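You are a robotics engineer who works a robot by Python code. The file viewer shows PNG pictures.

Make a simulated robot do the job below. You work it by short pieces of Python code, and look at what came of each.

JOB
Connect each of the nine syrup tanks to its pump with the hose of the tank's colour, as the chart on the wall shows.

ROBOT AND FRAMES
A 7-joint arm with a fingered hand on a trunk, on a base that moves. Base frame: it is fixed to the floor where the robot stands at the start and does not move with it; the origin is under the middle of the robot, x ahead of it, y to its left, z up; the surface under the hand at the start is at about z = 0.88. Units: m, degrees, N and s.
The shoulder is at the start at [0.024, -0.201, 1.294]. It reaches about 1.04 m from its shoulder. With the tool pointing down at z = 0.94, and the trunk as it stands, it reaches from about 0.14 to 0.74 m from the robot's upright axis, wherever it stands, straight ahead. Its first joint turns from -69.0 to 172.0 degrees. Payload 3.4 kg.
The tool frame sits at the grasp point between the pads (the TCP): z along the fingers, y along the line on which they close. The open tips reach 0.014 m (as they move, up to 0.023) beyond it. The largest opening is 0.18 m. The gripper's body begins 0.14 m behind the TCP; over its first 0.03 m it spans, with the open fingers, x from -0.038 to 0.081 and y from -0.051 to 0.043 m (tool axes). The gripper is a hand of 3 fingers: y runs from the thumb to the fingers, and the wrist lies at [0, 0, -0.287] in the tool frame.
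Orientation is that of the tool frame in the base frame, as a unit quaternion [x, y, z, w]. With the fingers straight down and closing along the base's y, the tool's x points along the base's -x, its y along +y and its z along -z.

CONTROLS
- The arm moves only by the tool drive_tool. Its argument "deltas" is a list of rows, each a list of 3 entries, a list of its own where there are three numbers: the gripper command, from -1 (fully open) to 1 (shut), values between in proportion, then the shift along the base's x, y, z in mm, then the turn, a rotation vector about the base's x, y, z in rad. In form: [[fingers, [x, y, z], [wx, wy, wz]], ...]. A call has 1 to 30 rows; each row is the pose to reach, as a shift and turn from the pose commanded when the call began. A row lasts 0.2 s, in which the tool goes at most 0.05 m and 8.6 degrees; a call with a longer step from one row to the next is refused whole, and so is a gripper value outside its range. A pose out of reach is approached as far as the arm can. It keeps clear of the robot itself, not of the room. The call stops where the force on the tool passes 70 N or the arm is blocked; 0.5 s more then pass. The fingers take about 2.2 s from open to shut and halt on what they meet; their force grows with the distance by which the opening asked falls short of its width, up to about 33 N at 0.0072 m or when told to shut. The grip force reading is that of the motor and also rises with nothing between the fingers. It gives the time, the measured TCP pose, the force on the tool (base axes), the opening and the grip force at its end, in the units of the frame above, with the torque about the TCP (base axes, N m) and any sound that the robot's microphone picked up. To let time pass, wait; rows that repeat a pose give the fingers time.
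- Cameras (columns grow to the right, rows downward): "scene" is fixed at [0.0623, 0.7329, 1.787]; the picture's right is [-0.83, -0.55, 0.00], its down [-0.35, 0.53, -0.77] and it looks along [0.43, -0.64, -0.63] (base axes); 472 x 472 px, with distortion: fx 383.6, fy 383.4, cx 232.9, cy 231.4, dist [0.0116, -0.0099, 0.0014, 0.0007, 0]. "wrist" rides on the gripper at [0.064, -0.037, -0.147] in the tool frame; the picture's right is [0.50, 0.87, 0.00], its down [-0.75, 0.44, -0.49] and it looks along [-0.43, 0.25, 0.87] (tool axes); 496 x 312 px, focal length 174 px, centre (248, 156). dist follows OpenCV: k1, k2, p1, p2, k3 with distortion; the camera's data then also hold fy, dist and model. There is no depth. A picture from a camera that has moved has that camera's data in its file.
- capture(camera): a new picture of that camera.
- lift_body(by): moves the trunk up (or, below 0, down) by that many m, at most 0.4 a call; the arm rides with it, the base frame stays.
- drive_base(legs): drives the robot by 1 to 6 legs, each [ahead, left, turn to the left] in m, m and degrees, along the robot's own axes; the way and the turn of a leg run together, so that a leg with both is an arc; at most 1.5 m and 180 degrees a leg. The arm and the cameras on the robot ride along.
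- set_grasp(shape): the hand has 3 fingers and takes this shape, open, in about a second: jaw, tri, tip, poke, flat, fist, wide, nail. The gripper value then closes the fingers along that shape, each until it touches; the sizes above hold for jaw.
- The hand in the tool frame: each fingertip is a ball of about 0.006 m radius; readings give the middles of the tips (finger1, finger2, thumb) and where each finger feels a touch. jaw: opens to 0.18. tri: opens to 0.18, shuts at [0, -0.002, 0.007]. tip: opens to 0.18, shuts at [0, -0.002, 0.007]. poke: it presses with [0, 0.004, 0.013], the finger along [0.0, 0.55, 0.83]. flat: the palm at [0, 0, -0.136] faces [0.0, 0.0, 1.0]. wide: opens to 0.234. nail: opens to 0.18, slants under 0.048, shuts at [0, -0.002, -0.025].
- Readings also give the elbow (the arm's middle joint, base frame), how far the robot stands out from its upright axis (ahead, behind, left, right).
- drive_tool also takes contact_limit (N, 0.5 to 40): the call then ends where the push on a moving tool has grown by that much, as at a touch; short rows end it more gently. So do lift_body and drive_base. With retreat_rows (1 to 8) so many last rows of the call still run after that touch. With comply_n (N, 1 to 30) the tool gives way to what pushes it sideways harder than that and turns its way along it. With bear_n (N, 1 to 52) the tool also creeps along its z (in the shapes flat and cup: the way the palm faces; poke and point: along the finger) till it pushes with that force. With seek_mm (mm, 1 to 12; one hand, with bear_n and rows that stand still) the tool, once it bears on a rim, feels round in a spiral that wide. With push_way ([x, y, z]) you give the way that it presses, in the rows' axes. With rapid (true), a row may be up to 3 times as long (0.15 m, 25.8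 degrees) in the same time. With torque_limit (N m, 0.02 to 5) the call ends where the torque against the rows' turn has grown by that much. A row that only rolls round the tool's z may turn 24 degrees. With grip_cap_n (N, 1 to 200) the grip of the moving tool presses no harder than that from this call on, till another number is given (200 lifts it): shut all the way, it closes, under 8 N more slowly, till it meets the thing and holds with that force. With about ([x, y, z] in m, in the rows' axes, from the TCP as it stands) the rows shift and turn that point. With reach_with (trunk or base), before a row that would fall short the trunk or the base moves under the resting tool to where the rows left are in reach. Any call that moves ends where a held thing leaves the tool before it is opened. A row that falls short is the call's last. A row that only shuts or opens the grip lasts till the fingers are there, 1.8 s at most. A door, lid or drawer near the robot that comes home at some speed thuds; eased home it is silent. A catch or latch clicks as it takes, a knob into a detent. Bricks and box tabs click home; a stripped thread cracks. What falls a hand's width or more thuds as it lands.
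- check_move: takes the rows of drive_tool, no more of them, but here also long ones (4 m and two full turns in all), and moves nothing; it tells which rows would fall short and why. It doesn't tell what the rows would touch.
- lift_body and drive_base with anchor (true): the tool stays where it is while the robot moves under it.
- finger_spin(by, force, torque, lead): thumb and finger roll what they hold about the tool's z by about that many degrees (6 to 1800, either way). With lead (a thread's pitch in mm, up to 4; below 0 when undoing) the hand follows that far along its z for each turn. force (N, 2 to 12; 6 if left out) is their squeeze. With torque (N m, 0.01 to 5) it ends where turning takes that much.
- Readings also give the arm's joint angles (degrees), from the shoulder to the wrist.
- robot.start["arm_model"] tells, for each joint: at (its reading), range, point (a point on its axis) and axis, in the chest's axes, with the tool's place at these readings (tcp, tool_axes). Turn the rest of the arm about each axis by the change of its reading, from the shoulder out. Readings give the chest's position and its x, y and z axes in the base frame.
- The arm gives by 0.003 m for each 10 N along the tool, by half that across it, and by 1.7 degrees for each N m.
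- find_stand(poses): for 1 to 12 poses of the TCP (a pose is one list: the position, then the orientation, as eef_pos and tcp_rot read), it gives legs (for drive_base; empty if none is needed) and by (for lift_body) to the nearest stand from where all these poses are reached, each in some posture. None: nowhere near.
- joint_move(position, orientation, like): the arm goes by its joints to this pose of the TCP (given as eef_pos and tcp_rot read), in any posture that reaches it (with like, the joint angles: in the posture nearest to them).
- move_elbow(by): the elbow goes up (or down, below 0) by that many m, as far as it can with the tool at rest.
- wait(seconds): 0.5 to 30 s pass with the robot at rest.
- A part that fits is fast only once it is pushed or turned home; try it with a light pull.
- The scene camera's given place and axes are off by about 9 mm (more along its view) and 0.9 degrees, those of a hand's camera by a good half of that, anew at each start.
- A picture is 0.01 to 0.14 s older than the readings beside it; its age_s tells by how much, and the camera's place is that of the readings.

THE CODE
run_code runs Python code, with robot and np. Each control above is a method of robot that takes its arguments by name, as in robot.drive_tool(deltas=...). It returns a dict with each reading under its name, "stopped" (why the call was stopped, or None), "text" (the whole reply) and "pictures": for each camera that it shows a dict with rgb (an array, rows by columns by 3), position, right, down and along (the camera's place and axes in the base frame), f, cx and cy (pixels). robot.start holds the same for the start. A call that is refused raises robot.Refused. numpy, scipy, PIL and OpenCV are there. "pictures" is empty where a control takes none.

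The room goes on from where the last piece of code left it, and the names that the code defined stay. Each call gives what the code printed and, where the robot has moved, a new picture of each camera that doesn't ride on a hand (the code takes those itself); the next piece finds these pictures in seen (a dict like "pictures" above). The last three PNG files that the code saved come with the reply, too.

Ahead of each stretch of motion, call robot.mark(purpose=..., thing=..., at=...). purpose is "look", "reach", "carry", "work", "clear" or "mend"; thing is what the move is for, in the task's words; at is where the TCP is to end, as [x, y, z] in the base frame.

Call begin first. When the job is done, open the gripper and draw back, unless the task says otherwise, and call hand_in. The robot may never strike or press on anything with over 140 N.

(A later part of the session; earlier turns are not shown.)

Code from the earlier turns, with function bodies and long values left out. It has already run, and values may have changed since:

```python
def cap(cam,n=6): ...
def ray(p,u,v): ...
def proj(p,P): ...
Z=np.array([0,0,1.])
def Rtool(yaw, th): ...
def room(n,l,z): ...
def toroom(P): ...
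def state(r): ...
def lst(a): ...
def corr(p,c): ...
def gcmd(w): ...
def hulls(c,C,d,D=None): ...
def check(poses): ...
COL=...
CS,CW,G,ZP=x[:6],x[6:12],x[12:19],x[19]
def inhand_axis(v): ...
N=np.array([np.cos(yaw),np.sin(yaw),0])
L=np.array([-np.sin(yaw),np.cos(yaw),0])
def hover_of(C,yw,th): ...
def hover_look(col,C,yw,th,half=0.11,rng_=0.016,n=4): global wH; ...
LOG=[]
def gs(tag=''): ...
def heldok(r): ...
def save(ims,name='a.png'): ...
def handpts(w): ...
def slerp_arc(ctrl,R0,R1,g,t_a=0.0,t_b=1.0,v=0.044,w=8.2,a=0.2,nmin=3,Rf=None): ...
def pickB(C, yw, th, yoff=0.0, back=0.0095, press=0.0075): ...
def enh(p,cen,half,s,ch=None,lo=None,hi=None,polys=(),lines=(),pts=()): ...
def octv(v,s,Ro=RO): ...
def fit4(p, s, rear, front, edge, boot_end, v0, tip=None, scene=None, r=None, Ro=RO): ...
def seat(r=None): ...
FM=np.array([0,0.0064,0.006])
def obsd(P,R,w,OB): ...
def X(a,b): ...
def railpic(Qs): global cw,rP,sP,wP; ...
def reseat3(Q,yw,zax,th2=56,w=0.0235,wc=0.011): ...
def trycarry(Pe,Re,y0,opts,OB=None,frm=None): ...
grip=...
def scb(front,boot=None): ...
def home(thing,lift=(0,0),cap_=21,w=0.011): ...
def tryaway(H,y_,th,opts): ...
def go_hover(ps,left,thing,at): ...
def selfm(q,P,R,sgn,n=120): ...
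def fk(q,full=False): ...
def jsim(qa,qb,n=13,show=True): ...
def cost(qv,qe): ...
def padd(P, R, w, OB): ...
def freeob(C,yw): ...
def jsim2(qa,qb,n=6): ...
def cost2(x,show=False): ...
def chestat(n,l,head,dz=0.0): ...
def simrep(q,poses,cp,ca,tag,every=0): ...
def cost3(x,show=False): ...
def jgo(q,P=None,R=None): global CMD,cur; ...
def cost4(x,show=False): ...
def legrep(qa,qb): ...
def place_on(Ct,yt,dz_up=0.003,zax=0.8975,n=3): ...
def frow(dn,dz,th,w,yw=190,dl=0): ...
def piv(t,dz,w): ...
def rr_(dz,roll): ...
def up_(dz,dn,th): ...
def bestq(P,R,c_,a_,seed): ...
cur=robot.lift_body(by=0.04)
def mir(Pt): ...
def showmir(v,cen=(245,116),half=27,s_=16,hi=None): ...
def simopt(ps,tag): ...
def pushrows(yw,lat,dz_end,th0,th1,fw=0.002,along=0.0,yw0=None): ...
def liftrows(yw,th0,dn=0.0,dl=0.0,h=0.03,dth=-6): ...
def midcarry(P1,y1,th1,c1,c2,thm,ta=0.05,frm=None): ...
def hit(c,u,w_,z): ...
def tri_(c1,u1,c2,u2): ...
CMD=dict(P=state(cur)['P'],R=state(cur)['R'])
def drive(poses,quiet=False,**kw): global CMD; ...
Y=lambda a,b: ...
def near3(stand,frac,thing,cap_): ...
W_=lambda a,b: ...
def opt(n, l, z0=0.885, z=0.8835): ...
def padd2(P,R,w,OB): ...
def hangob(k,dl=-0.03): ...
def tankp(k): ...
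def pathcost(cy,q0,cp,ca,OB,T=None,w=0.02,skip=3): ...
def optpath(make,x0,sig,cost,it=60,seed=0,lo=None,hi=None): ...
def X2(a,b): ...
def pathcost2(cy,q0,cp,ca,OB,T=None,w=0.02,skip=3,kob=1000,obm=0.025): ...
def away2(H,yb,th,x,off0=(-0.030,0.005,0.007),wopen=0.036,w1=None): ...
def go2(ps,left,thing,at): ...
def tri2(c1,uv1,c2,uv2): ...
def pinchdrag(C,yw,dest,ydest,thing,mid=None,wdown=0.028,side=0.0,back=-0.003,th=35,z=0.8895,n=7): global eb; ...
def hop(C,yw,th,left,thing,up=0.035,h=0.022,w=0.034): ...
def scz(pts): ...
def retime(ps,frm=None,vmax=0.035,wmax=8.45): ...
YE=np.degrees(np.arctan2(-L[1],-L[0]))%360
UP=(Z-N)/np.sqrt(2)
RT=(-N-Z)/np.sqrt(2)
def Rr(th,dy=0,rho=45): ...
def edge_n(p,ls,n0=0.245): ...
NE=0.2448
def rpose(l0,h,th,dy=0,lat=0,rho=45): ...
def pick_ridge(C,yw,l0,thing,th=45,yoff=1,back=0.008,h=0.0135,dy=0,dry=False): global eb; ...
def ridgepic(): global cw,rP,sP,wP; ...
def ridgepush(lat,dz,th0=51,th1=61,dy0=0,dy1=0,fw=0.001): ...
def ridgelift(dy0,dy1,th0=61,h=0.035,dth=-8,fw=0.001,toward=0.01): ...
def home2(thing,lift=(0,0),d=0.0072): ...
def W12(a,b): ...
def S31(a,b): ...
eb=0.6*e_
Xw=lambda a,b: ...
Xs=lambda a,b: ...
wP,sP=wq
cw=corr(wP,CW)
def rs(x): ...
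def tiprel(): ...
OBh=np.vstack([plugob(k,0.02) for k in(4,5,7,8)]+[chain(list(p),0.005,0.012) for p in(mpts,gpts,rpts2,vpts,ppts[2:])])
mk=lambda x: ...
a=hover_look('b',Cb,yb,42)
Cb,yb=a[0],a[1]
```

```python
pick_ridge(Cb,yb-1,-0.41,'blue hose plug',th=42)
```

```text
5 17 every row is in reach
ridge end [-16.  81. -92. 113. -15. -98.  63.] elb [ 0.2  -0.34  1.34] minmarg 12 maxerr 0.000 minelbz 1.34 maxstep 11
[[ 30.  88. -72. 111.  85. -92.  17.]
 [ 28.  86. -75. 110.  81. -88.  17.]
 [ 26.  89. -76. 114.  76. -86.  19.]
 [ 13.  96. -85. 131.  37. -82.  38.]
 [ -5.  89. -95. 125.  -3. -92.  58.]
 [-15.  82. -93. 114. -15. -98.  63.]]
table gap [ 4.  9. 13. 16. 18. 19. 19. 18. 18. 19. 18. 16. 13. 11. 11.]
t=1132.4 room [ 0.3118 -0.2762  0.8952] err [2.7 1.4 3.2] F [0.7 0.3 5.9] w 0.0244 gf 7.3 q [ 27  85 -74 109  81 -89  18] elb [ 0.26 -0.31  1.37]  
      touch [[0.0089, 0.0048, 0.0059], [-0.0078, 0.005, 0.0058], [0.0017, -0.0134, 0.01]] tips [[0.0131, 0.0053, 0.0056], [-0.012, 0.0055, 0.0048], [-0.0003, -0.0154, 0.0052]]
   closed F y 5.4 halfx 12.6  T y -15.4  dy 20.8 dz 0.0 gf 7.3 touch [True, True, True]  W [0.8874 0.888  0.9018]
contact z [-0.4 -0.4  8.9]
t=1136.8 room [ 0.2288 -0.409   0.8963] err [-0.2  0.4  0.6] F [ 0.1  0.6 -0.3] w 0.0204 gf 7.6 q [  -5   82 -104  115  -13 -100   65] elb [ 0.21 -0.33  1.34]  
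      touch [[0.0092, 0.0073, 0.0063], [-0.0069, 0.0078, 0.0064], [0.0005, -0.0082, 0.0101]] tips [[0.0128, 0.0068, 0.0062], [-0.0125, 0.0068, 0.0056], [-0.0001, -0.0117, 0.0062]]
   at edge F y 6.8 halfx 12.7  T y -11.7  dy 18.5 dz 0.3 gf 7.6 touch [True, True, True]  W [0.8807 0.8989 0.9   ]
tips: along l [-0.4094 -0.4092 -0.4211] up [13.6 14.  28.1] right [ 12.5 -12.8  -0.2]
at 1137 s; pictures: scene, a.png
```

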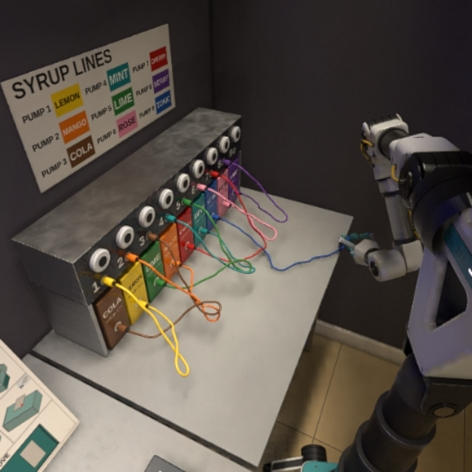

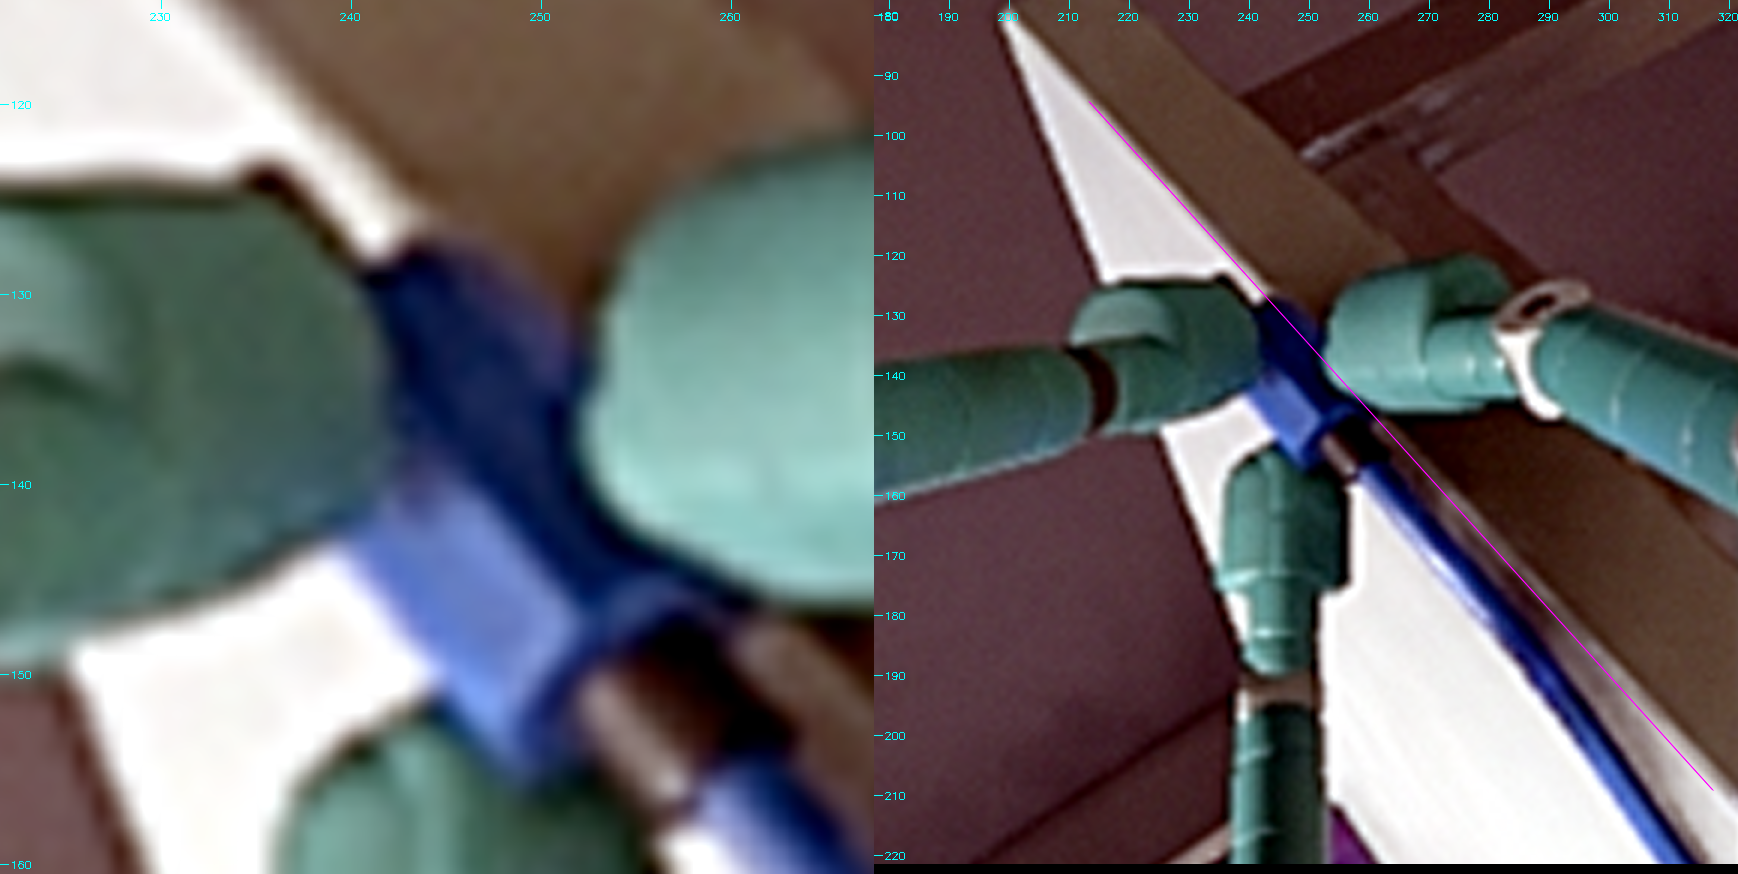

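```python
q=dict(wP);q['rgb']=255*(wP['rgb']/255)**0.5
vv=fit4(wP,sP,{0:X(510,735),1:X(575,640)},{},[X(335,545),X(430,680),X(520,785),X(430,238),X(490,255),X(570,335),X(370,268)],X(722,785),np.array([0,0.002,0.012,45,0,0]),tip=None)
C_,d_,Vr,Vf=octv(vv,sP);E0=room(NE-0.0015,0,0.88)
print('plug centre up/right of edge',((C_-E0)@UP*1e3).round(1),((C_-E0)@RT*1e3).round(1),'dir up/right',(d_@UP).round(3),(d_@RT).round(3))
# true edge from the picture
for px in[X(245,10),X(330,110),X(420,210)]:
    o,d=ray(cw,*px);P=o+d*((0.88-o[2])/d[2]);print(toroom(P).round(4))
save([enh(q,(248,140),25,18,polys=[proj(cw,Vr),proj(cw,Vf)]+hulls(cw,C_,d_)[1:])],'a.png')
```

```text
v [  0.0001   0.0007   0.0115  42.7633   5.8285 -42.4124] sd [0.5 0.3 1.2 2.2 1.5 4. ] 
res [-0.4 -0.4  0.2  0.3 -0.4  0.6  0.5  0.6 -0.7  0.7 -0.1  0.2  0.3 -0.3 -0.1  0.2 -0.8]
along [-6.9 -9.9  5.3] above [-0.3  0.2 12.3] side [ 12.3 -12.9  -2. ] tip px [234.3 124.3] dir [-0.184 -0.983  0.024] tip rel [-474.4 -256.3 -229.1]
plug centre up/right of edge 14.4 -0.7 dir up/right 0.148 0.113
[ 0.2388 -0.4661  0.88  ]
[ 0.2397 -0.4557  0.88  ]
[ 0.2399 -0.4449  0.88  ]
at 1137 s; pictures: a.png
```

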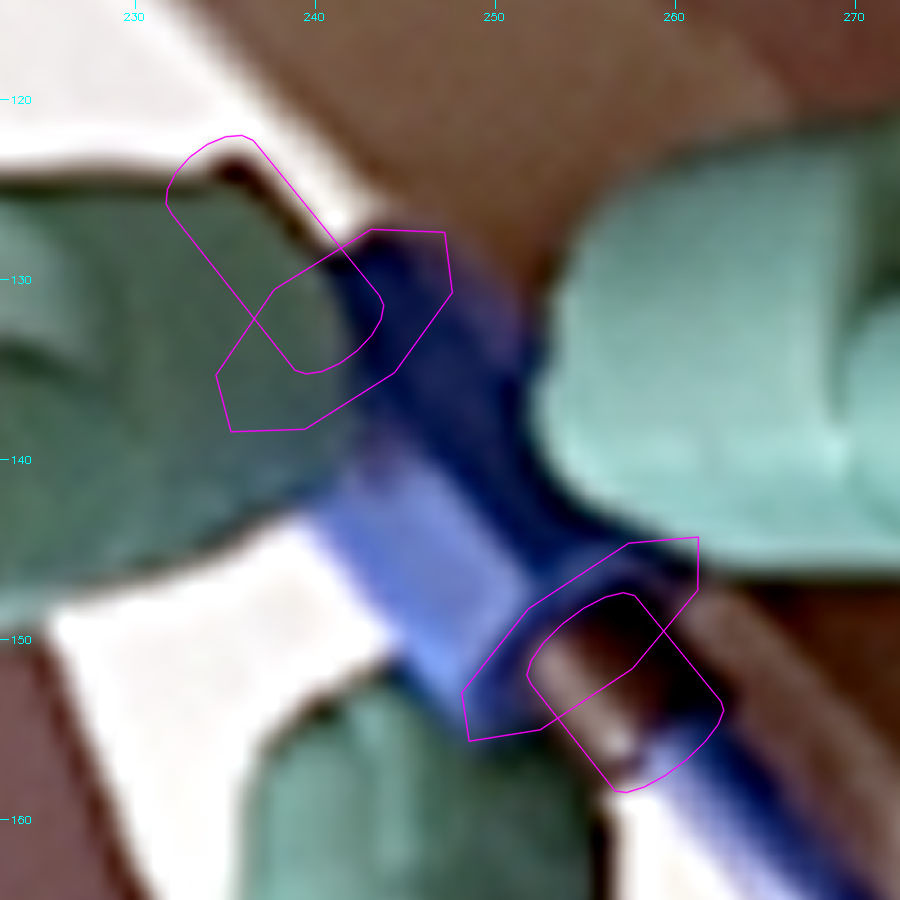

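```python
ps=ridgepush(0.0020,-0.0165);print(check(ps).split('\nfingertips')[0][:200])
robot.mark(purpose='work',thing='blue hose plug, seated deeper between the fingers',at=lst(ps[-1][0]))
r=drive(ps,grip_cap_n=3,contact_limit=10);gs('pushed');ridgepic()
```

```text
every row is in reach
t=1142.0 room [ 0.2397 -0.4072  0.8834] err [0.2 1.6 0.9] F [-1.4  1.   1.8] w 0.0209 gf 2.9 q [   2   76 -104  112    0 -106   61] elb [ 0.21 -0.32  1.3 ]  
      touch [[0.0099, 0.0033, 0.006], [-0.0081, 0.0075, 0.0121], [0.0022, -0.0118, 0.0068]] tips [[0.0114, 0.0069, 0.0057], [-0.011, 0.0051, 0.0066], [-0.0008, -0.016, 0.0069]]
   pushed F y 6.0 halfx 11.2  T y -16.0  dy 22.0 dz 0.7 gf 2.9 touch [True, True, True]  W [0.8691 0.8857 0.8915]
tips: along l [-0.4088 -0.4106 -0.421 ] up [-2.8 -1.7 16.7] right [12.6 -9.8  0.5]
at 1142 s; pictures: scene, a.png
```

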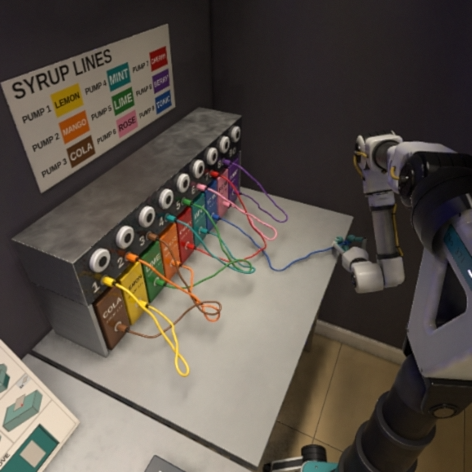

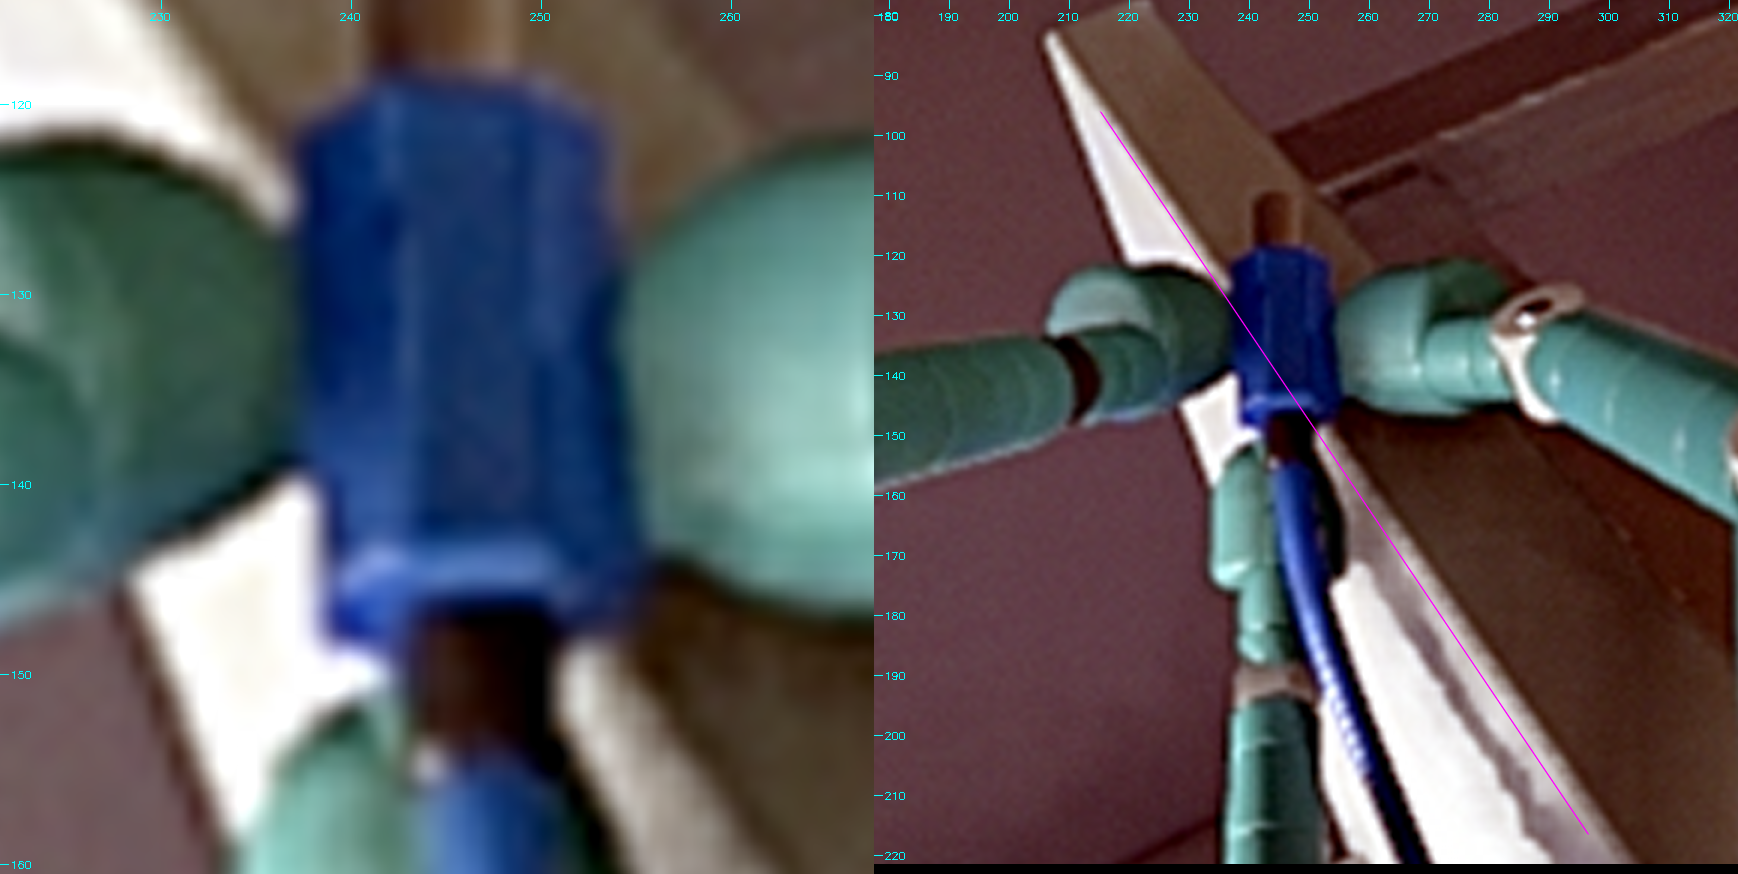

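```python
q=dict(wP);q['rgb']=255*(wP['rgb']/255)**0.5
vv=fit4(wP,sP,{1:X(392,545),2:X(548,540)},{0:X(297,135),1:X(385,80),2:X(520,72),3:X(605,125)},[X(303,400),X(322,630),X(650,560),X(620,260)],X(492,765),np.array([0,-0.004,0.006,50,35,0]),tip=(244.6,111.3))
C_,d_,Vr,Vf=octv(vv,sP);E0=room(NE-0.0015,0,0.88)
print('plug centre up/right of edge',((C_-E0)@UP*1e3).round(1),((C_-E0)@RT*1e3).round(1),'dir up/right',(d_@UP).round(3),(d_@RT).round(3),'l',(C_@L).round(4))
sc=cap('scene',3);cs=corr(sc,CS);q2=dict(sc);q2['rgb']=255*(sc['rgb']/255)**0.6
save([enh(q,(246,132),25,18,polys=[proj(cw,Vr),proj(cw,Vf)]+hulls(cw,C_,d_)[1:]),enh(q2,proj(cs,C_)[0],18,25,polys=hulls(cs,C_,d_))],'a.png')
```

```text
v [  0.0066  -0.0054   0.0096  60.3626  34.041  -23.4727] sd [0.3 0.2 0.9 1.  0.8 2.1] 
res [ 1.9 -0.1 -0.4 -0.4  0.4  0.3  0.2  1.3 -0.6  1.5 -0.2 -0.4  1.2  0.8  1.9  0.8 -0.4 -1.5  0.2 -0.7 -1.5 -1.3  1.4  0.4]
along [ -5.8 -17.   -2.4] above [-8.8 -7.7 10.5] side [  8.2 -11.3  -8.8] tip px [244.7 111. ] dir [-0.409 -0.825 -0.391] tip rel [-479.  -252.1 -252.4]
plug centre up/right of edge 4.7 7.3 dir up/right 0.013 0.566 l -0.4174
at 1143 s; pictures: a.png
```

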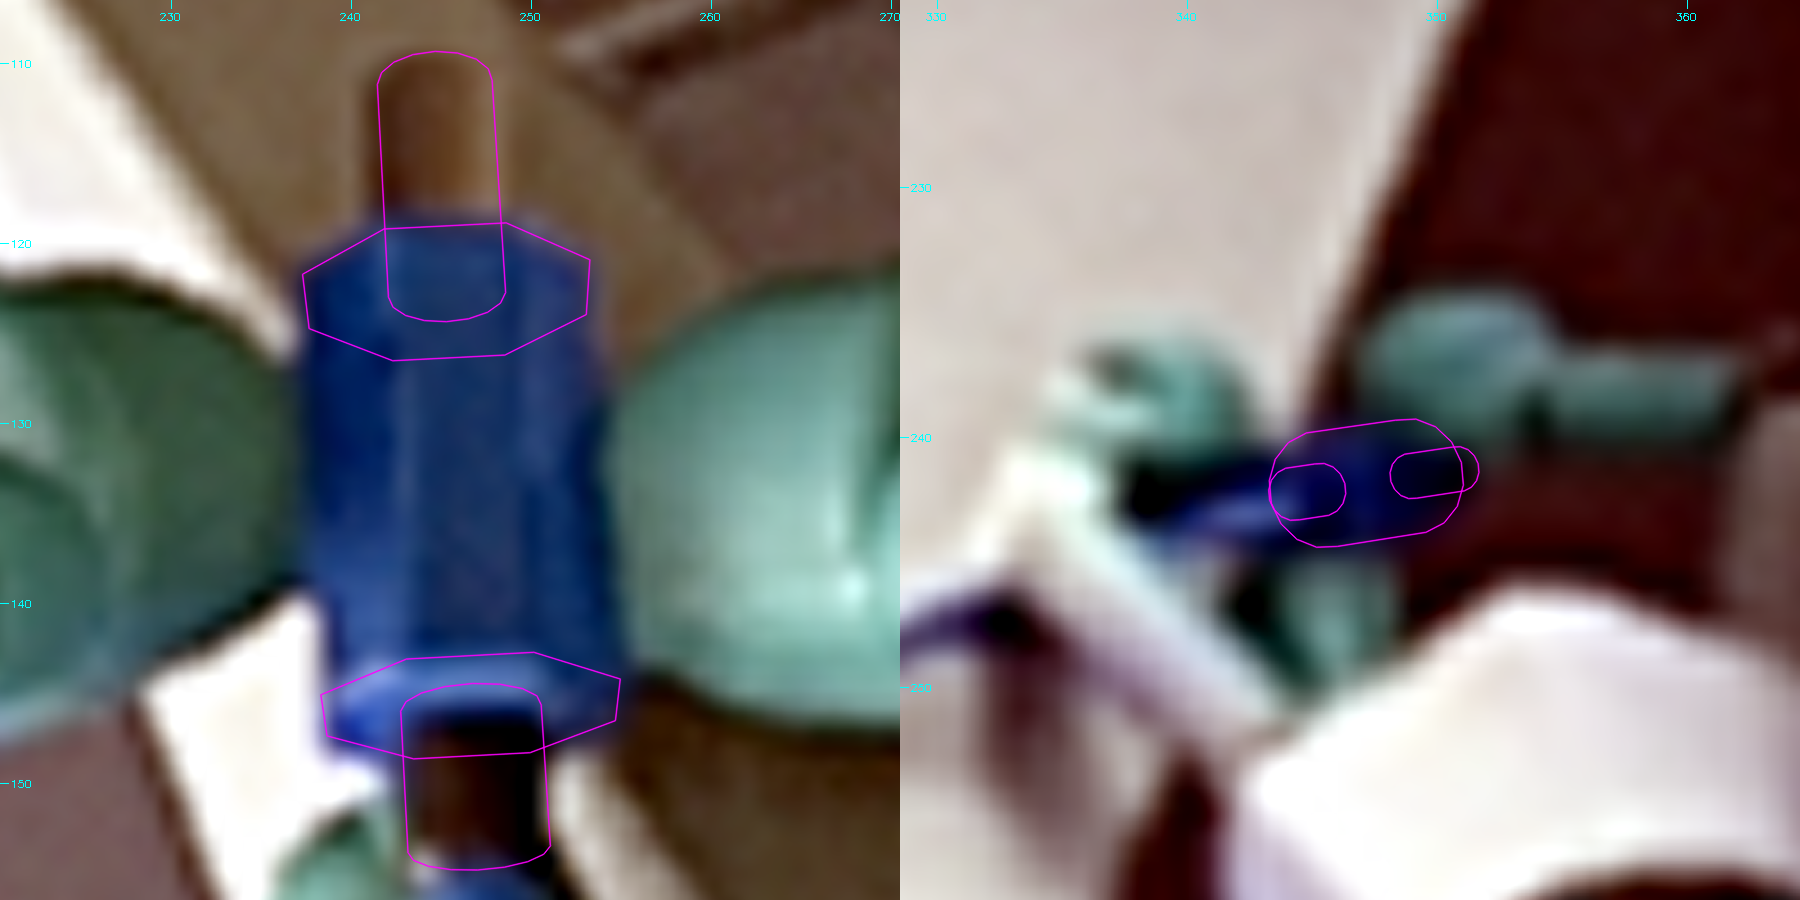

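```python
idx=[i for i,(t,r_) in enumerate(LOG) if t in('at edge',)]
print(idx,len(LOG))
for i in range(idx[0]-1,min(idx[0]+12,len(LOG))):
    t,r_=LOG[i];print(i,t,r_['time'],'gf',r_['grip_force'],'F',toroom(np.array(r_['ft_force'])).round(1),'\n   tips',(np.array(r_['fingertips'])*1e3).round(1).tolist(),'\n   touch',[None if u is None else (np.array(u)*1e3).round(1).tolist() for u in r_.get('touch',[])])
for t,r_ in LOG[-3:]: print(t,r_['time'],'gf',r_['grip_force'],'F',toroom(np.array(r_['ft_force'])).round(1),'\n   tips',(np.array(r_['fingertips'])*1e3).round(1).tolist(),'\n   touch',[None if u is None else (np.array(u)*1e3).round(1).tolist() for u in r_.get('touch',[])])
```

```text
[211, 233] 235
210 closed 1035.4 gf 7.7 F [-0.3 -0.6  3.5] 
   tips [[12.9, 4.9, 5.5], [-12.0, 5.3, 4.6], [0.4, -14.1, 5.5]] 
   touch [[8.8, 5.0, 4.9], [-7.9, 5.1, 5.4], [-0.1, -11.1, 7.8]]
211 at edge 1039.9 gf 7.3 F [ 0.3 -0.4  0.3] 
   tips [[11.8, 6.0, 6.6], [-12.6, 6.3, 6.4], [0.1, -12.5, 6.5]] 
   touch [[7.7, 6.1, 6.3], [-8.1, 6.4, 5.0], [0.0, -8.6, 10.3]]
212 pushed 1045.1 gf 3.1 F [-4.3  0.6  5.3] 
   tips [[10.6, 6.3, 4.6], [-12.6, 6.3, 6.4], [-0.4, -18.6, 7.2]] 
   touch [None, None, [0.1, -14.5, 8.9]]
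213 lifted 1047.2 gf 6.8 F [-0.2  0.7  0.3] 
   tips [[9.7, 6.4, 6.4], [-8.3, 6.3, 5.6], [0.2, -15.8, 7.8]] 
   touch [[5.8, 3.8, 6.0], [-5.5, 2.9, 2.8], [0.7, -12.8, 8.6]]
214 arrived 1054.4 gf 6.9 F [0.3 0.4 0.3] 
   tips [[8.5, 5.2, 5.2], [-8.3, 6.3, 5.6], [0.2, -15.8, 7.8]] 
   touch [[5.1, 1.8, 4.9], [-6.3, 3.5, 5.3], [-0.6, -11.6, 6.6]]
215 near 1057.8 gf 10.8 F [ 0.3 -0.  -0.3] 
   tips [[7.8, 5.1, 5.1], [-8.3, 5.4, 5.1], [0.2, -15.8, 7.8]] 
   touch [[5.3, 3.4, 4.2], [-5.1, 2.4, 4.3], [-0.4, -11.8, 7.6]]
216 entered 1064.3 gf 10.8 F [-0.6  0.4  0.1] 
   tips [[7.8, 5.1, 5.1], [-9.0, 6.6, 5.2], [0.2, -15.8, 7.8]] 
   touch [[4.2, 1.6, 4.3], [-6.2, 2.8, 4.5], [-0.5, -12.3, 6.2]]
217 pressed 1066.5 gf 19.2 F [-14.6   1.9   0. ] 
   tips [[6.4, 7.1, 4.5], [-8.0, 7.2, 4.8], [-0.1, -14.1, 4.5]] 
   touch [[5.3, 4.2, 3.7], [-4.9, 4.6, 3.3], [0.2, -10.9, 5.1]]
218 pulled 1067.6 gf 18.8 F [ 7.6  0.2 -0.1] 
   tips [[7.3, 5.7, 5.4], [-8.0, 7.2, 4.8], [-0.1, -14.1, 4.5]] 
   touch [[4.5, 3.7, 3.8], [-5.8, 5.4, 4.7], [0.3, -11.3, 5.2]]
219 pinched 1076.7 gf 4.9 F [-0.2  0.4  0.3] 
   tips [[12.6, 5.2, 7.1], [-12.1, 5.4, 7.2], [-0.3, -12.5, 5.9]] 
   touch [[9.0, 5.5, 6.7], [-8.0, 5.9, 7.5], None]
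220 dragged 1079.2 gf 4.4 F [0.4 0.1 0.3] 
   tips [[12.6, 5.2, 7.1], [-12.1, 5.4, 7.2], [0.3, -11.3, 6.4]] 
   touch [[9.1, 4.9, 7.4], [-7.4, 4.9, 7.5], [-0.3, -5.1, 6.1]]
221 closed 1085.3 gf 7.7 F [ 0.4 -0.9 -0.5] 
   tips [[12.9, 4.6, 5.8], [-12.3, 5.3, 6.0], [-0.5, -10.6, 5.1]] 
   touch [[8.3, 4.4, 6.4], [-8.5, 4.7, 6.3], [0.0, -6.7, 8.1]]
222 rested 1090.5 gf 7.2 F [ 0.4  0.2 -0.5] 
   tips [[12.9, 4.6, 5.8], [-11.8, 5.7, 6.8], [-0.5, -10.6, 5.1]] 
   touch [[8.9, 4.5, 6.5], [-7.4, 4.9, 7.0], [0.2, -7.3, 8.4]]
closed 1132.4 gf 7.3 F [0.7 0.3 5.9] 
   tips [[13.1, 5.3, 5.6], [-12.0, 5.5, 4.8], [-0.3, -15.4, 5.2]] 
   touch [[8.9, 4.8, 5.9], [-7.8, 5.0, 5.8], [1.7, -13.4, 10.0]]
at edge 1136.8 gf 7.6 F [ 0.1  0.6 -0.3] 
   tips [[12.8, 6.8, 6.2], [-12.5, 6.8, 5.6], [-0.1, -11.7, 6.2]] 
   touch [[9.2, 7.3, 6.3], [-6.9, 7.8, 6.4], [0.5, -8.2, 10.1]]
pushed 1142.0 gf 2.9 F [-1.4  1.   1.8] 
   tips [[11.4, 6.9, 5.7], [-11.0, 5.1, 6.6], [-0.8, -16.0, 6.9]] 
   touch [[9.9, 3.3, 6.0], [-8.1, 7.5, 12.1], [2.2, -11.8, 6.8]]
at 1143 s; pictures: none, as the robot has not moved
```

```python
def tgap(ps,w=0.018,extra=None):
    Hh,rad=handpts(w);gp=[]
    if extra is not None: Hh=np.vstack([Hh,extra[:,:3]]);rad=np.r_[rad,extra[:,3]]
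    for P,R,_ in ps:
        Q=toroom(Hh@R.T+P);dn=NE-Q[:,0];dz=Q[:,2]-0.88;gp.append((np.hypot(np.maximum(dn,0),np.maximum(dz,0))+np.minimum(np.maximum(dn,dz),0)-rad).min())
    return np.round(np.array(gp)*1e3,1)
Ct,dt=inhand_axis(vv);PL=np.array([np.r_[Ct+s_*dt,r_] for s_,r_ in[(0,0.008),(0.008,0.008),(0.022,0.004)]])
P0,R0=CMD['P'].copy(),CMD['R'].copy();g=grip
R1=Rtool(280,58);F1=room(0.292,-0.435,0.8880);P1=F1-R1@FM
print('plug dir at set-down',toroom(R1@dt).round(2),'centre',toroom(P1+R1@Ct).round(3))
Pa=P0+0.010*UP
sd=[(P0+0.004*UP,R0,g),(Pa,R0,g)]+slerp_arc([Pa,Pa+0.02*UP+0.03*Z,P1+0.04*Z,P1],R0,R1,g,0.0,0.8,v=0.03,w=8.2,a=0.15,nmin=8)
print(len(sd),tgap(sd),tgap(sd,extra=PL));print([toroom(P+R@Ct).round(3).tolist() for P,R,_ in sd])
print(check(sd).split('\nfingertips')[0][:200]);s=state(cur);simrep(s['q'],sd,s['cp'],s['ca'],'set',every=3)
# violet's push for comparison
for i in(211,212):
    r_=LOG[i][1];s_=state(r_);T=np.array(r_['fingertips'])@s_['R'].T+s_['P']-room(NE,0,0.88);print(LOG[i][0],'up',(T@UP*1e3).round(1),'right',(T@RT*1e3).round(1),'n',(T@N*1e3).round(1),'z',(T[:,2]*1e3).round(1))
```

```text
plug dir at set-down [-0.54 -0.84 -0.03] centre [ 0.286 -0.444  0.896]
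11 [ 0.6  4.8  9.9 14.8 19.2 22.4 23.9 22.7 16.3  4.8 -0.7] [ 0.6  4.8  9.9 14.8 19.2 22.4 23.9 22.7 16.3  4.8 -0.7]
[[0.232, -0.42, 0.881], [0.228, -0.42, 0.885], [0.226, -0.42, 0.891], [0.227, -0.422, 0.905], [0.234, -0.425, 0.915], [0.244, -0.43, 0.921], [0.257, -0.435, 0.923], [0.27, -0.439, 0.92], [0.28, -0.442, 0.913], [0.285, -0.444, 0.902], [0.286, -0.444, 0.896]]
every row is in reach
set end [ -0.  88. -82. 115.  21. -86.   2.] elb [ 0.23 -0.33  1.38] minmarg 10 maxerr 0.000 minelbz 1.30 maxstep 11
[[  -1.   76. -101.  111.   -2. -105.   60.]
 [  -5.   82.  -96.  118.   -1. -101.   50.]
 [  -2.   91.  -89.  122.   11.  -90.   22.]
 [   0.   89.  -83.  116.   21.  -86.    2.]]
at edge up [14.4 14.2 28.8] right [ 10.9 -13.5  -0.7] n [-17.9  -0.5 -19.9] z [ 2.4 19.5 20.9]
pushed up [ 0.9  0.  21.6] right [ 12.9 -10.3   1.9] n [ -9.8   7.2 -16.6] z [-8.5  7.3 13.9]
at 1143 s; pictures: scene
```

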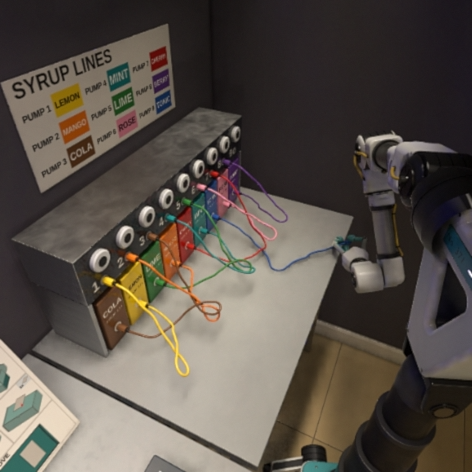

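```python
F1=room(0.292,-0.435,0.8892);P1=F1-R1@FM
sd=[(P0+0.004*UP,R0,g),(Pa,R0,g)]+slerp_arc([Pa,Pa+0.015*UP+0.025*Z,P1+0.035*Z,P1],R0,R1,g,0.0,0.8,v=0.03,w=8.2,a=0.15,nmin=8)
print(tgap(sd,extra=PL))
robot.mark(purpose='mend',thing='blue hose plug, skewed in the grip, laid on the table to grip anew',at=lst(P1))
r=drive(sd,grip_cap_n=3.5);gs('set');railpic(P1)
```

```text
[ 0.6  4.8  9.  12.  14.6 17.5 19.8 19.7 14.9  5.3  0.5]
t=1145.6 room [ 0.2912 -0.4333  0.8976] err [-0.8 -0.  -0.2] F [ 0.5 -0.5 -0.4] w 0.0204 gf 2.7 q [ 12  89 -94 117  21 -88   3] elb [ 0.23 -0.33  1.38]  
      touch [[0.0106, 0.0074, 0.0059], [-0.0051, 0.0021, 0.0054], [0.0029, -0.0112, 0.0073]] tips [[0.0114, 0.0091, 0.0058], [-0.0102, 0.0045, 0.005], [0.0002, -0.015, 0.0064]]
   set F y 6.8 halfx 10.8  T y -15.0  dy 21.8 dz 1.0 gf 2.7 touch [True, True, True]  W [0.8868 0.8912 0.907 ]
finger mid [ 0.2906 -0.4344  0.889 ]
at 1146 s; pictures: scene, a.png
```

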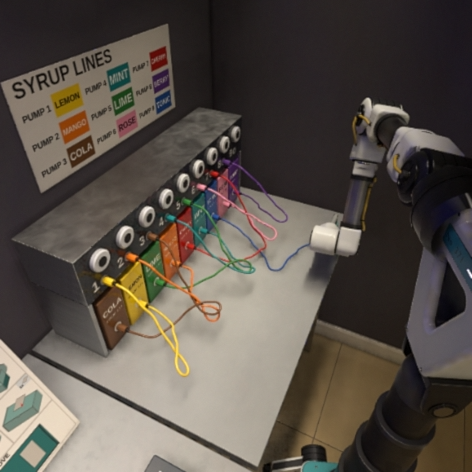

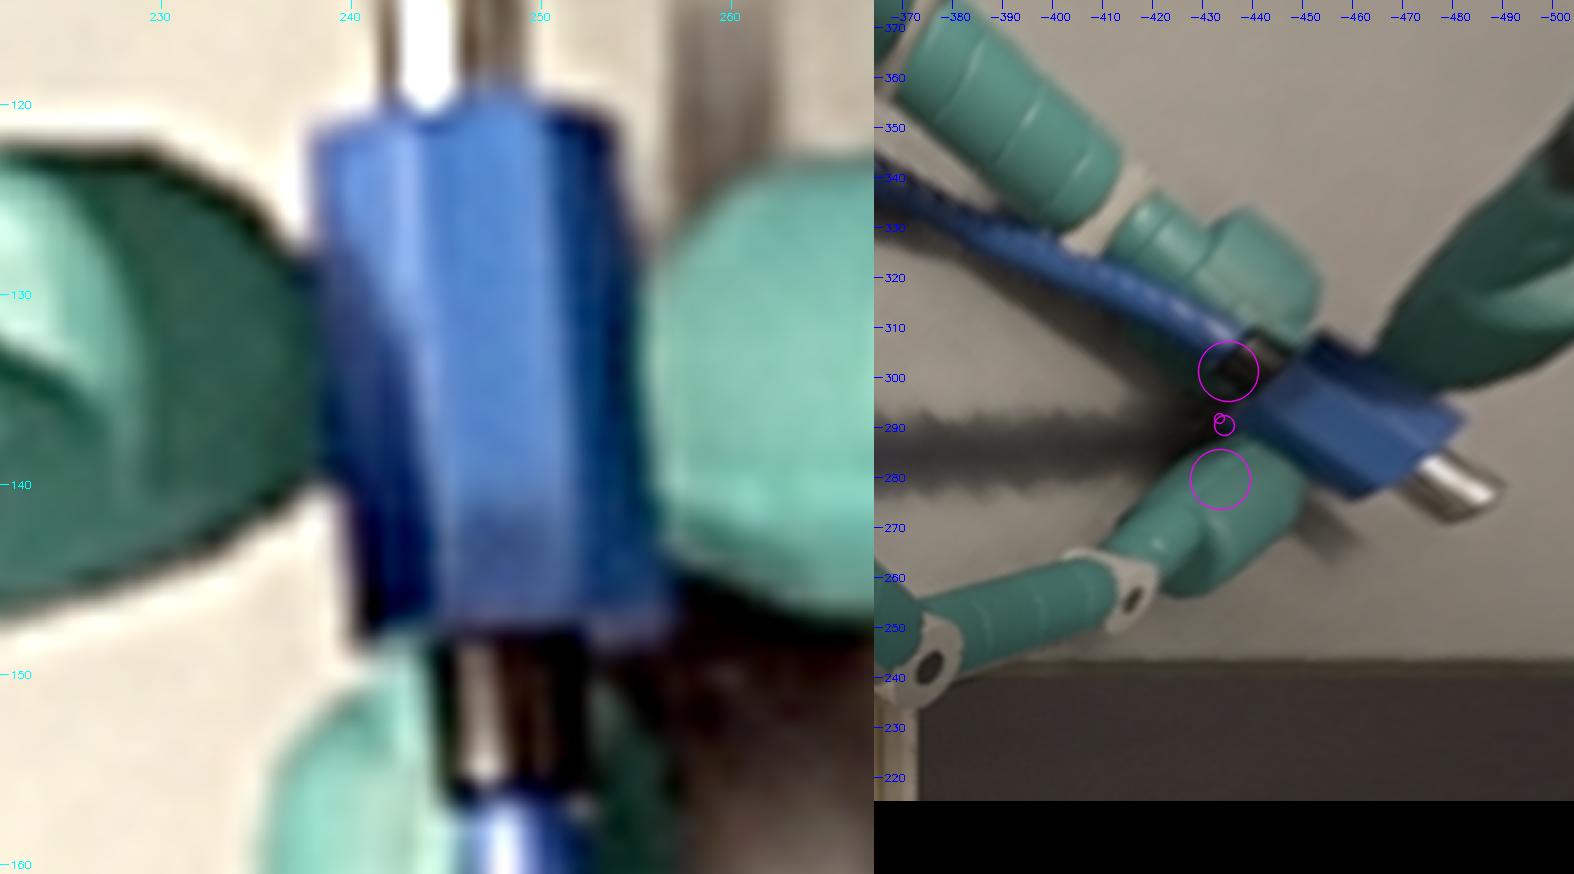

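```python
Cg=room(0.2845,-0.4435,0.888);yg=248
H,RH=hover_of(Cg,yg,44);H=H-0.008*Z;P0,R0=CMD['P'].copy(),CMD['R'].copy()
ps=[(P0+0.002*Z,R0,gcmd(0.032)),(P0+0.006*Z,R0,gcmd(0.042))]
Pa=ps[-1][0]
ps+=slerp_arc([Pa,Pa+0.02*Z,H+0.008*Z,H],R0,RH,lambda t:gcmd(0.042+0.012*min(1,2*t)),0.12,1.0,v=0.02,w=8.0,a=0.15,nmin=6)
print(len(ps),tgap(ps,0.04),check(ps).split('\nfingertips')[0][:200]);print([round(obsd(P,R,0.05,OBh)*1e3) for P,R,g in ps])
robot.mark(purpose='mend',thing='blue hose plug, let go to grip anew',at=lst(H))
r=drive(ps,grip_cap_n=7.5)
a=hover_look('b',Cg,yg,44)
```

```text
8 [-2.1  1.9  8.2 18.2 26.1 30.9 31.9 30.4] every row is in reach
[101, 100, 97, 83, 72, 63, 59, 57]
t=1150.5 room [ 0.2963 -0.4259  0.9309] err [ 1.4 -0.  -0.7] F [-0.6 -0.3  0.1] w 0.0535 gf 0.1 q [ 21  99 -84 116  59 -76  -2] elb [ 0.22 -0.34  1.45]  
(array([ 0.3528, -0.3966,  0.8881]), np.float64(243.28407567076638), 22) [ 0.2883 -0.4457  0.8881]
at 1151 s; pictures: scene, a.png
```

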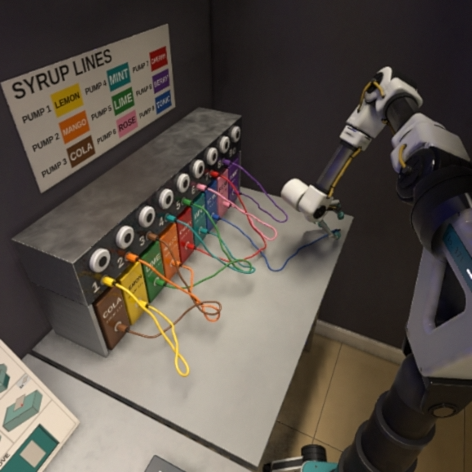

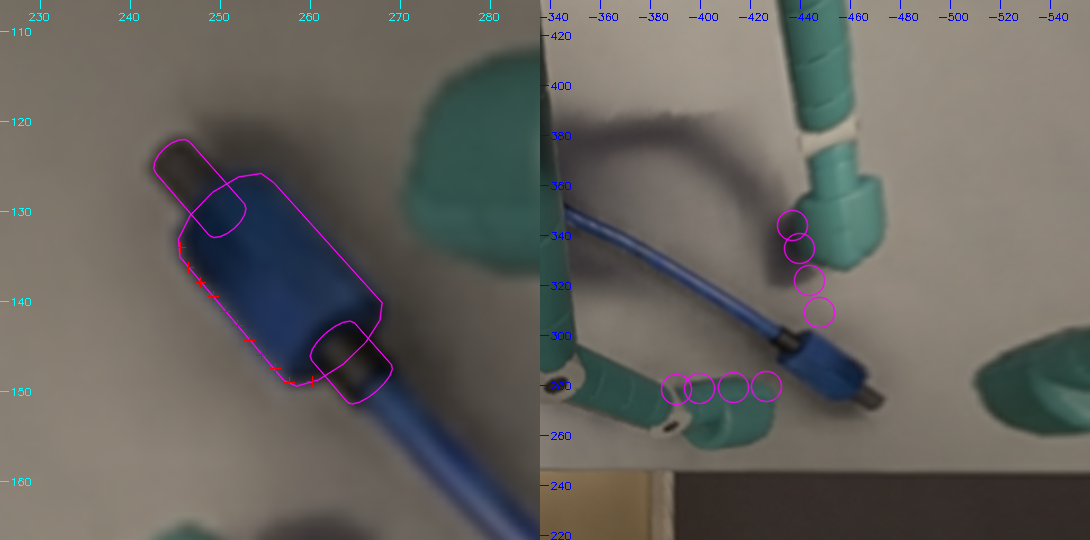

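```python
Cb,yb=a[0],a[1]
def pick_ridge2(C,yw,l0,thing,th=44,th0=43,yoff=1,back=0.007,h=0.0135,dy=0,lat=0.001,dry=False):
    global eb
    e_=state(cur)['P']-CMD['P'];e_[2]=0;eb=0.6*e_
    app,clo=pickB(np.r_[C[:2],0.888]-eb,yw,th,yoff=yoff,back=back);P0,R0,g=clo[-1]
    P1,R1=rpose(l0,h,th0,dy,lat)
    hp=slerp_arc([P0,P0+0.03*Z+0.1*(P1-P0),P1+0.025*UP+0.012*Z+0.015*L,P1],R0,R1,g,0.12,0.9,v=0.03,w=7,a=0.2,nmin=6)
    t=check(app+clo+hp) if len(app+clo+hp)<=30 else check(app[-1:]+clo[-1:]+hp);print(len(app),len(hp),t.split('\nfingertips')[0][:200])
    s=state(cur);simrep(s['q'],app+hp,s['cp'],s['ca'],'ridge',every=4);print('table gap',tgap(hp[2:]))
    if dry or 'every row' not in t: return hp
    robot.mark(purpose='mend',thing=thing+', gripped anew',at=lst(clo[-1][0]))
    r=drive(app+clo,grip_cap_n=7.5);gs('closed');sz=seat();print('contact z',sz)
    if not r['stopped'] and heldok(r) and r['grip_force']>4 and sz[:2].mean()<1.8:
        robot.mark(purpose='carry',thing=thing+", rested on the table's edge to deepen the grip",at=lst(P1))
        r=drive(hp+[hp[-1]]);gs('at edge')
    else: print('NOT WELL HELD')
    ridgepic()
for l0 in(-0.37,-0.40,-0.43):
    hp=pick_ridge2(Cb,yb-1,l0,'blue hose plug',dry=True)
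    P,R=rpose(l0,0.001,61,0,0.001);s=state(cur);simrep(s['q'],hp+[(P,R,grip)],s['cp'],s['ca'],'pushed')
q2=dict(seen['scene']);sc=cap('scene',3);cs=corr(sc,CS);q2=dict(sc);q2['rgb']=255*(sc['rgb']/255)**0.7
bp=[hit(cs,u,w_,0.883) for u,w_ in[(330,235),(310,243),(297,252),(286,263),(277,270),(268,266),(258,258)]];print(toroom(np.array(bp)).round(3))
save([enh(q2,(280,235),75,7)],'a.png')
```

```text
5 14 every row is in reach
ridge end [-17.  82. -93. 116. -23. -98.  63.] elb [ 0.19 -0.34  1.34] minmarg 16 maxerr 0.000 minelbz 1.34 maxstep 13
[[ 20.  98. -83. 114.  59. -75.  -3.]
 [ 17.  95. -81. 107.  62. -72.  -3.]
 [ 12.  99. -83. 117.  49. -68.  10.]
 [ -1.  97. -95. 128.   1. -77.  48.]
 [-15.  83. -96. 117. -23. -98.  63.]]
table gap [ 5.7  9.8 12.7 14.3 14.6 15.5 16.9 17.6 16.5 14.2 11.6 10.2]
pushed end [ -11.   72.  -87.  113.   -4. -111.   55.] elb [ 0.19 -0.32  1.28] minmarg 4 maxerr 0.000 minelbz 1.28 maxstep 19
5 14 every row is in reach
ridge end [-17.  84. -95. 113. -24. -94.  66.] elb [ 0.2  -0.34  1.35] minmarg 18 maxerr 0.000 minelbz 1.35 maxstep 13
[[ 20.  98. -83. 114.  59. -75.  -3.]
 [ 17.  95. -81. 107.  62. -72.  -3.]
 [ 12.  99. -83. 116.  49. -68.  10.]
 [ -1.  98. -96. 126.   0. -74.  49.]
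 [-15.  84. -98. 115. -24. -95.  66.]]
table gap [ 5.7  9.8 12.7 14.3 14.6 15.5 16.9 17.6 16.5 14.2 11.6 10.2]
pushed end [ -11.   75.  -88.  111.   -4. -106.   57.] elb [ 0.19 -0.33  1.29] minmarg 9 maxerr 0.000 minelbz 1.29 maxstep 20
5 14 every row is in reach
ridge end [-17.  86. -96. 110. -24. -90.  69.] elb [ 0.2  -0.34  1.37] minmarg 20 maxerr 0.000 minelbz 1.37 maxstep 13
[[ 20.  98. -83. 114.  59. -75.  -3.]
 [ 17.  95. -81. 107.  62. -72.  -3.]
 [ 12.  99. -84. 116.  49. -67.   9.]
 [ -1. 100. -97. 124.  -1. -70.  50.]
 [-15.  86. -99. 111. -24. -91.  70.]]
table gap [ 5.7  9.8 12.7 14.3 14.6 15.5 16.9 17.6 16.5 14.2 11.6 10.2]
pushed end [ -11.   77.  -90.  109.   -4. -102.   58.] elb [ 0.19 -0.33  1.31] minmarg 13 maxerr 0.000 minelbz 1.31 maxstep 20
[[ 0.299 -0.422  0.883]
 [ 0.353 -0.348  0.883]
 [ 0.38  -0.282  0.883]
 [ 0.396 -0.214  0.883]
 [ 0.412 -0.169  0.883]
 [ 0.446 -0.174  0.883]
 [ 0.491 -0.195  0.883]]
at 1151 s; pictures: scene, a.png
```

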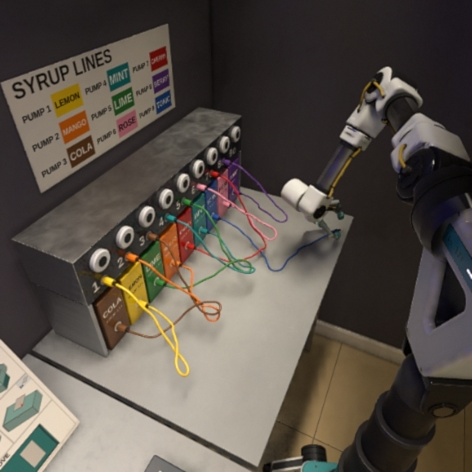

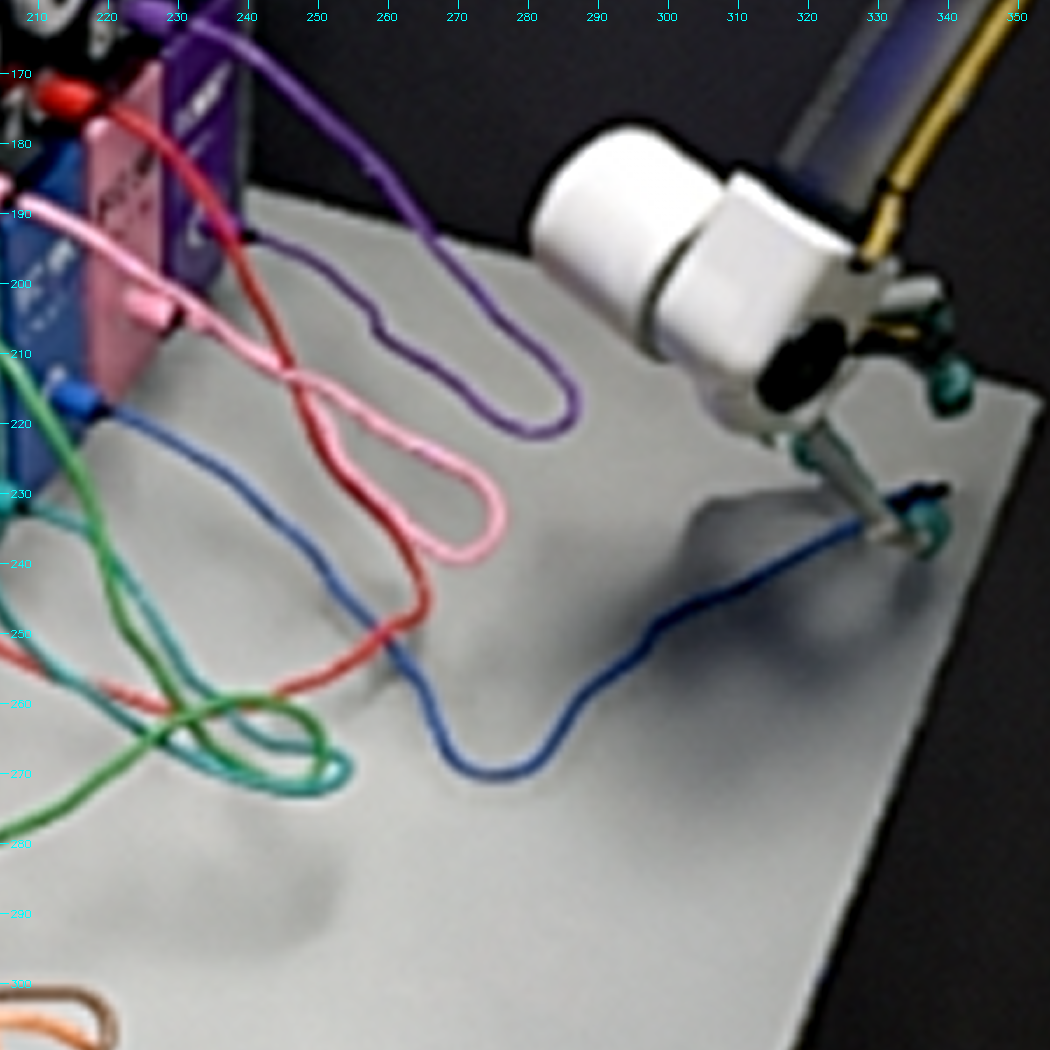

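```python
pick_ridge2(Cb,yb-1,-0.40,'blue hose plug')
```

```text
5 14 every row is in reach
ridge end [-17.  84. -95. 113. -24. -94.  66.] elb [ 0.2  -0.34  1.35] minmarg 18 maxerr 0.000 minelbz 1.35 maxstep 13
[[ 20.  98. -83. 114.  59. -75.  -3.]
 [ 17.  95. -81. 107.  62. -72.  -3.]
 [ 12.  99. -83. 116.  49. -68.  10.]
 [ -1.  98. -96. 126.   0. -74.  49.]
 [-15.  84. -98. 115. -24. -95.  66.]]
table gap [ 5.7  9.8 12.7 14.3 14.6 15.5 16.9 17.6 16.5 14.2 11.6 10.2]
t=1153.1 room [ 0.2915 -0.4394  0.8944] err [0.7 1.7 2.3] F [0.1 0.9 6.3] w 0.024 gf 7.1 q [ 20  94 -84 107  62 -73  -2] elb [ 0.23 -0.34  1.42]  
      touch [[0.0084, 0.0045, 0.0056], [-0.0082, 0.0047, 0.0045], [0.0002, -0.0123, 0.0086]] tips [[0.0132, 0.005, 0.0047], [-0.0136, 0.0044, 0.0049], [0.0007, -0.015, 0.0063]]
   closed F y 4.7 halfx 13.4  T y -15.0  dy 19.7 dz 1.5 gf 7.1 touch [True, True, True]  W [0.8876 0.8878 0.9004]
contact z [-0.7 -0.1  8.9]
t=1156.6 room [ 0.2271 -0.3996  0.896 ] err [-1.2  1.   1. ] F [-0.3 -0.4 -1.1] w 0.0217 gf 7.5 q [   3   84 -117  115  -22  -96   68] elb [ 0.21 -0.33  1.35]  
      touch [[0.0079, 0.0062, 0.0056], [-0.008, 0.0065, 0.0059], [0.0002, -0.0087, 0.0084]] tips [[0.0117, 0.006, 0.0057], [-0.0125, 0.0055, 0.0065], [0.0001, -0.012, 0.0055]]
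   at edge F y 5.8 halfx 12.1  T y -12.0  dy 17.8 dz -0.6 gf 7.5 touch [True, True, True]  W [0.8819 0.8988 0.8989]
tips: along l [-0.3991 -0.4001 -0.4121] up [15.5 15.3 28. ] right [ 12.9 -11.3   1.3]
at 1157 s; pictures: scene, a.png
```

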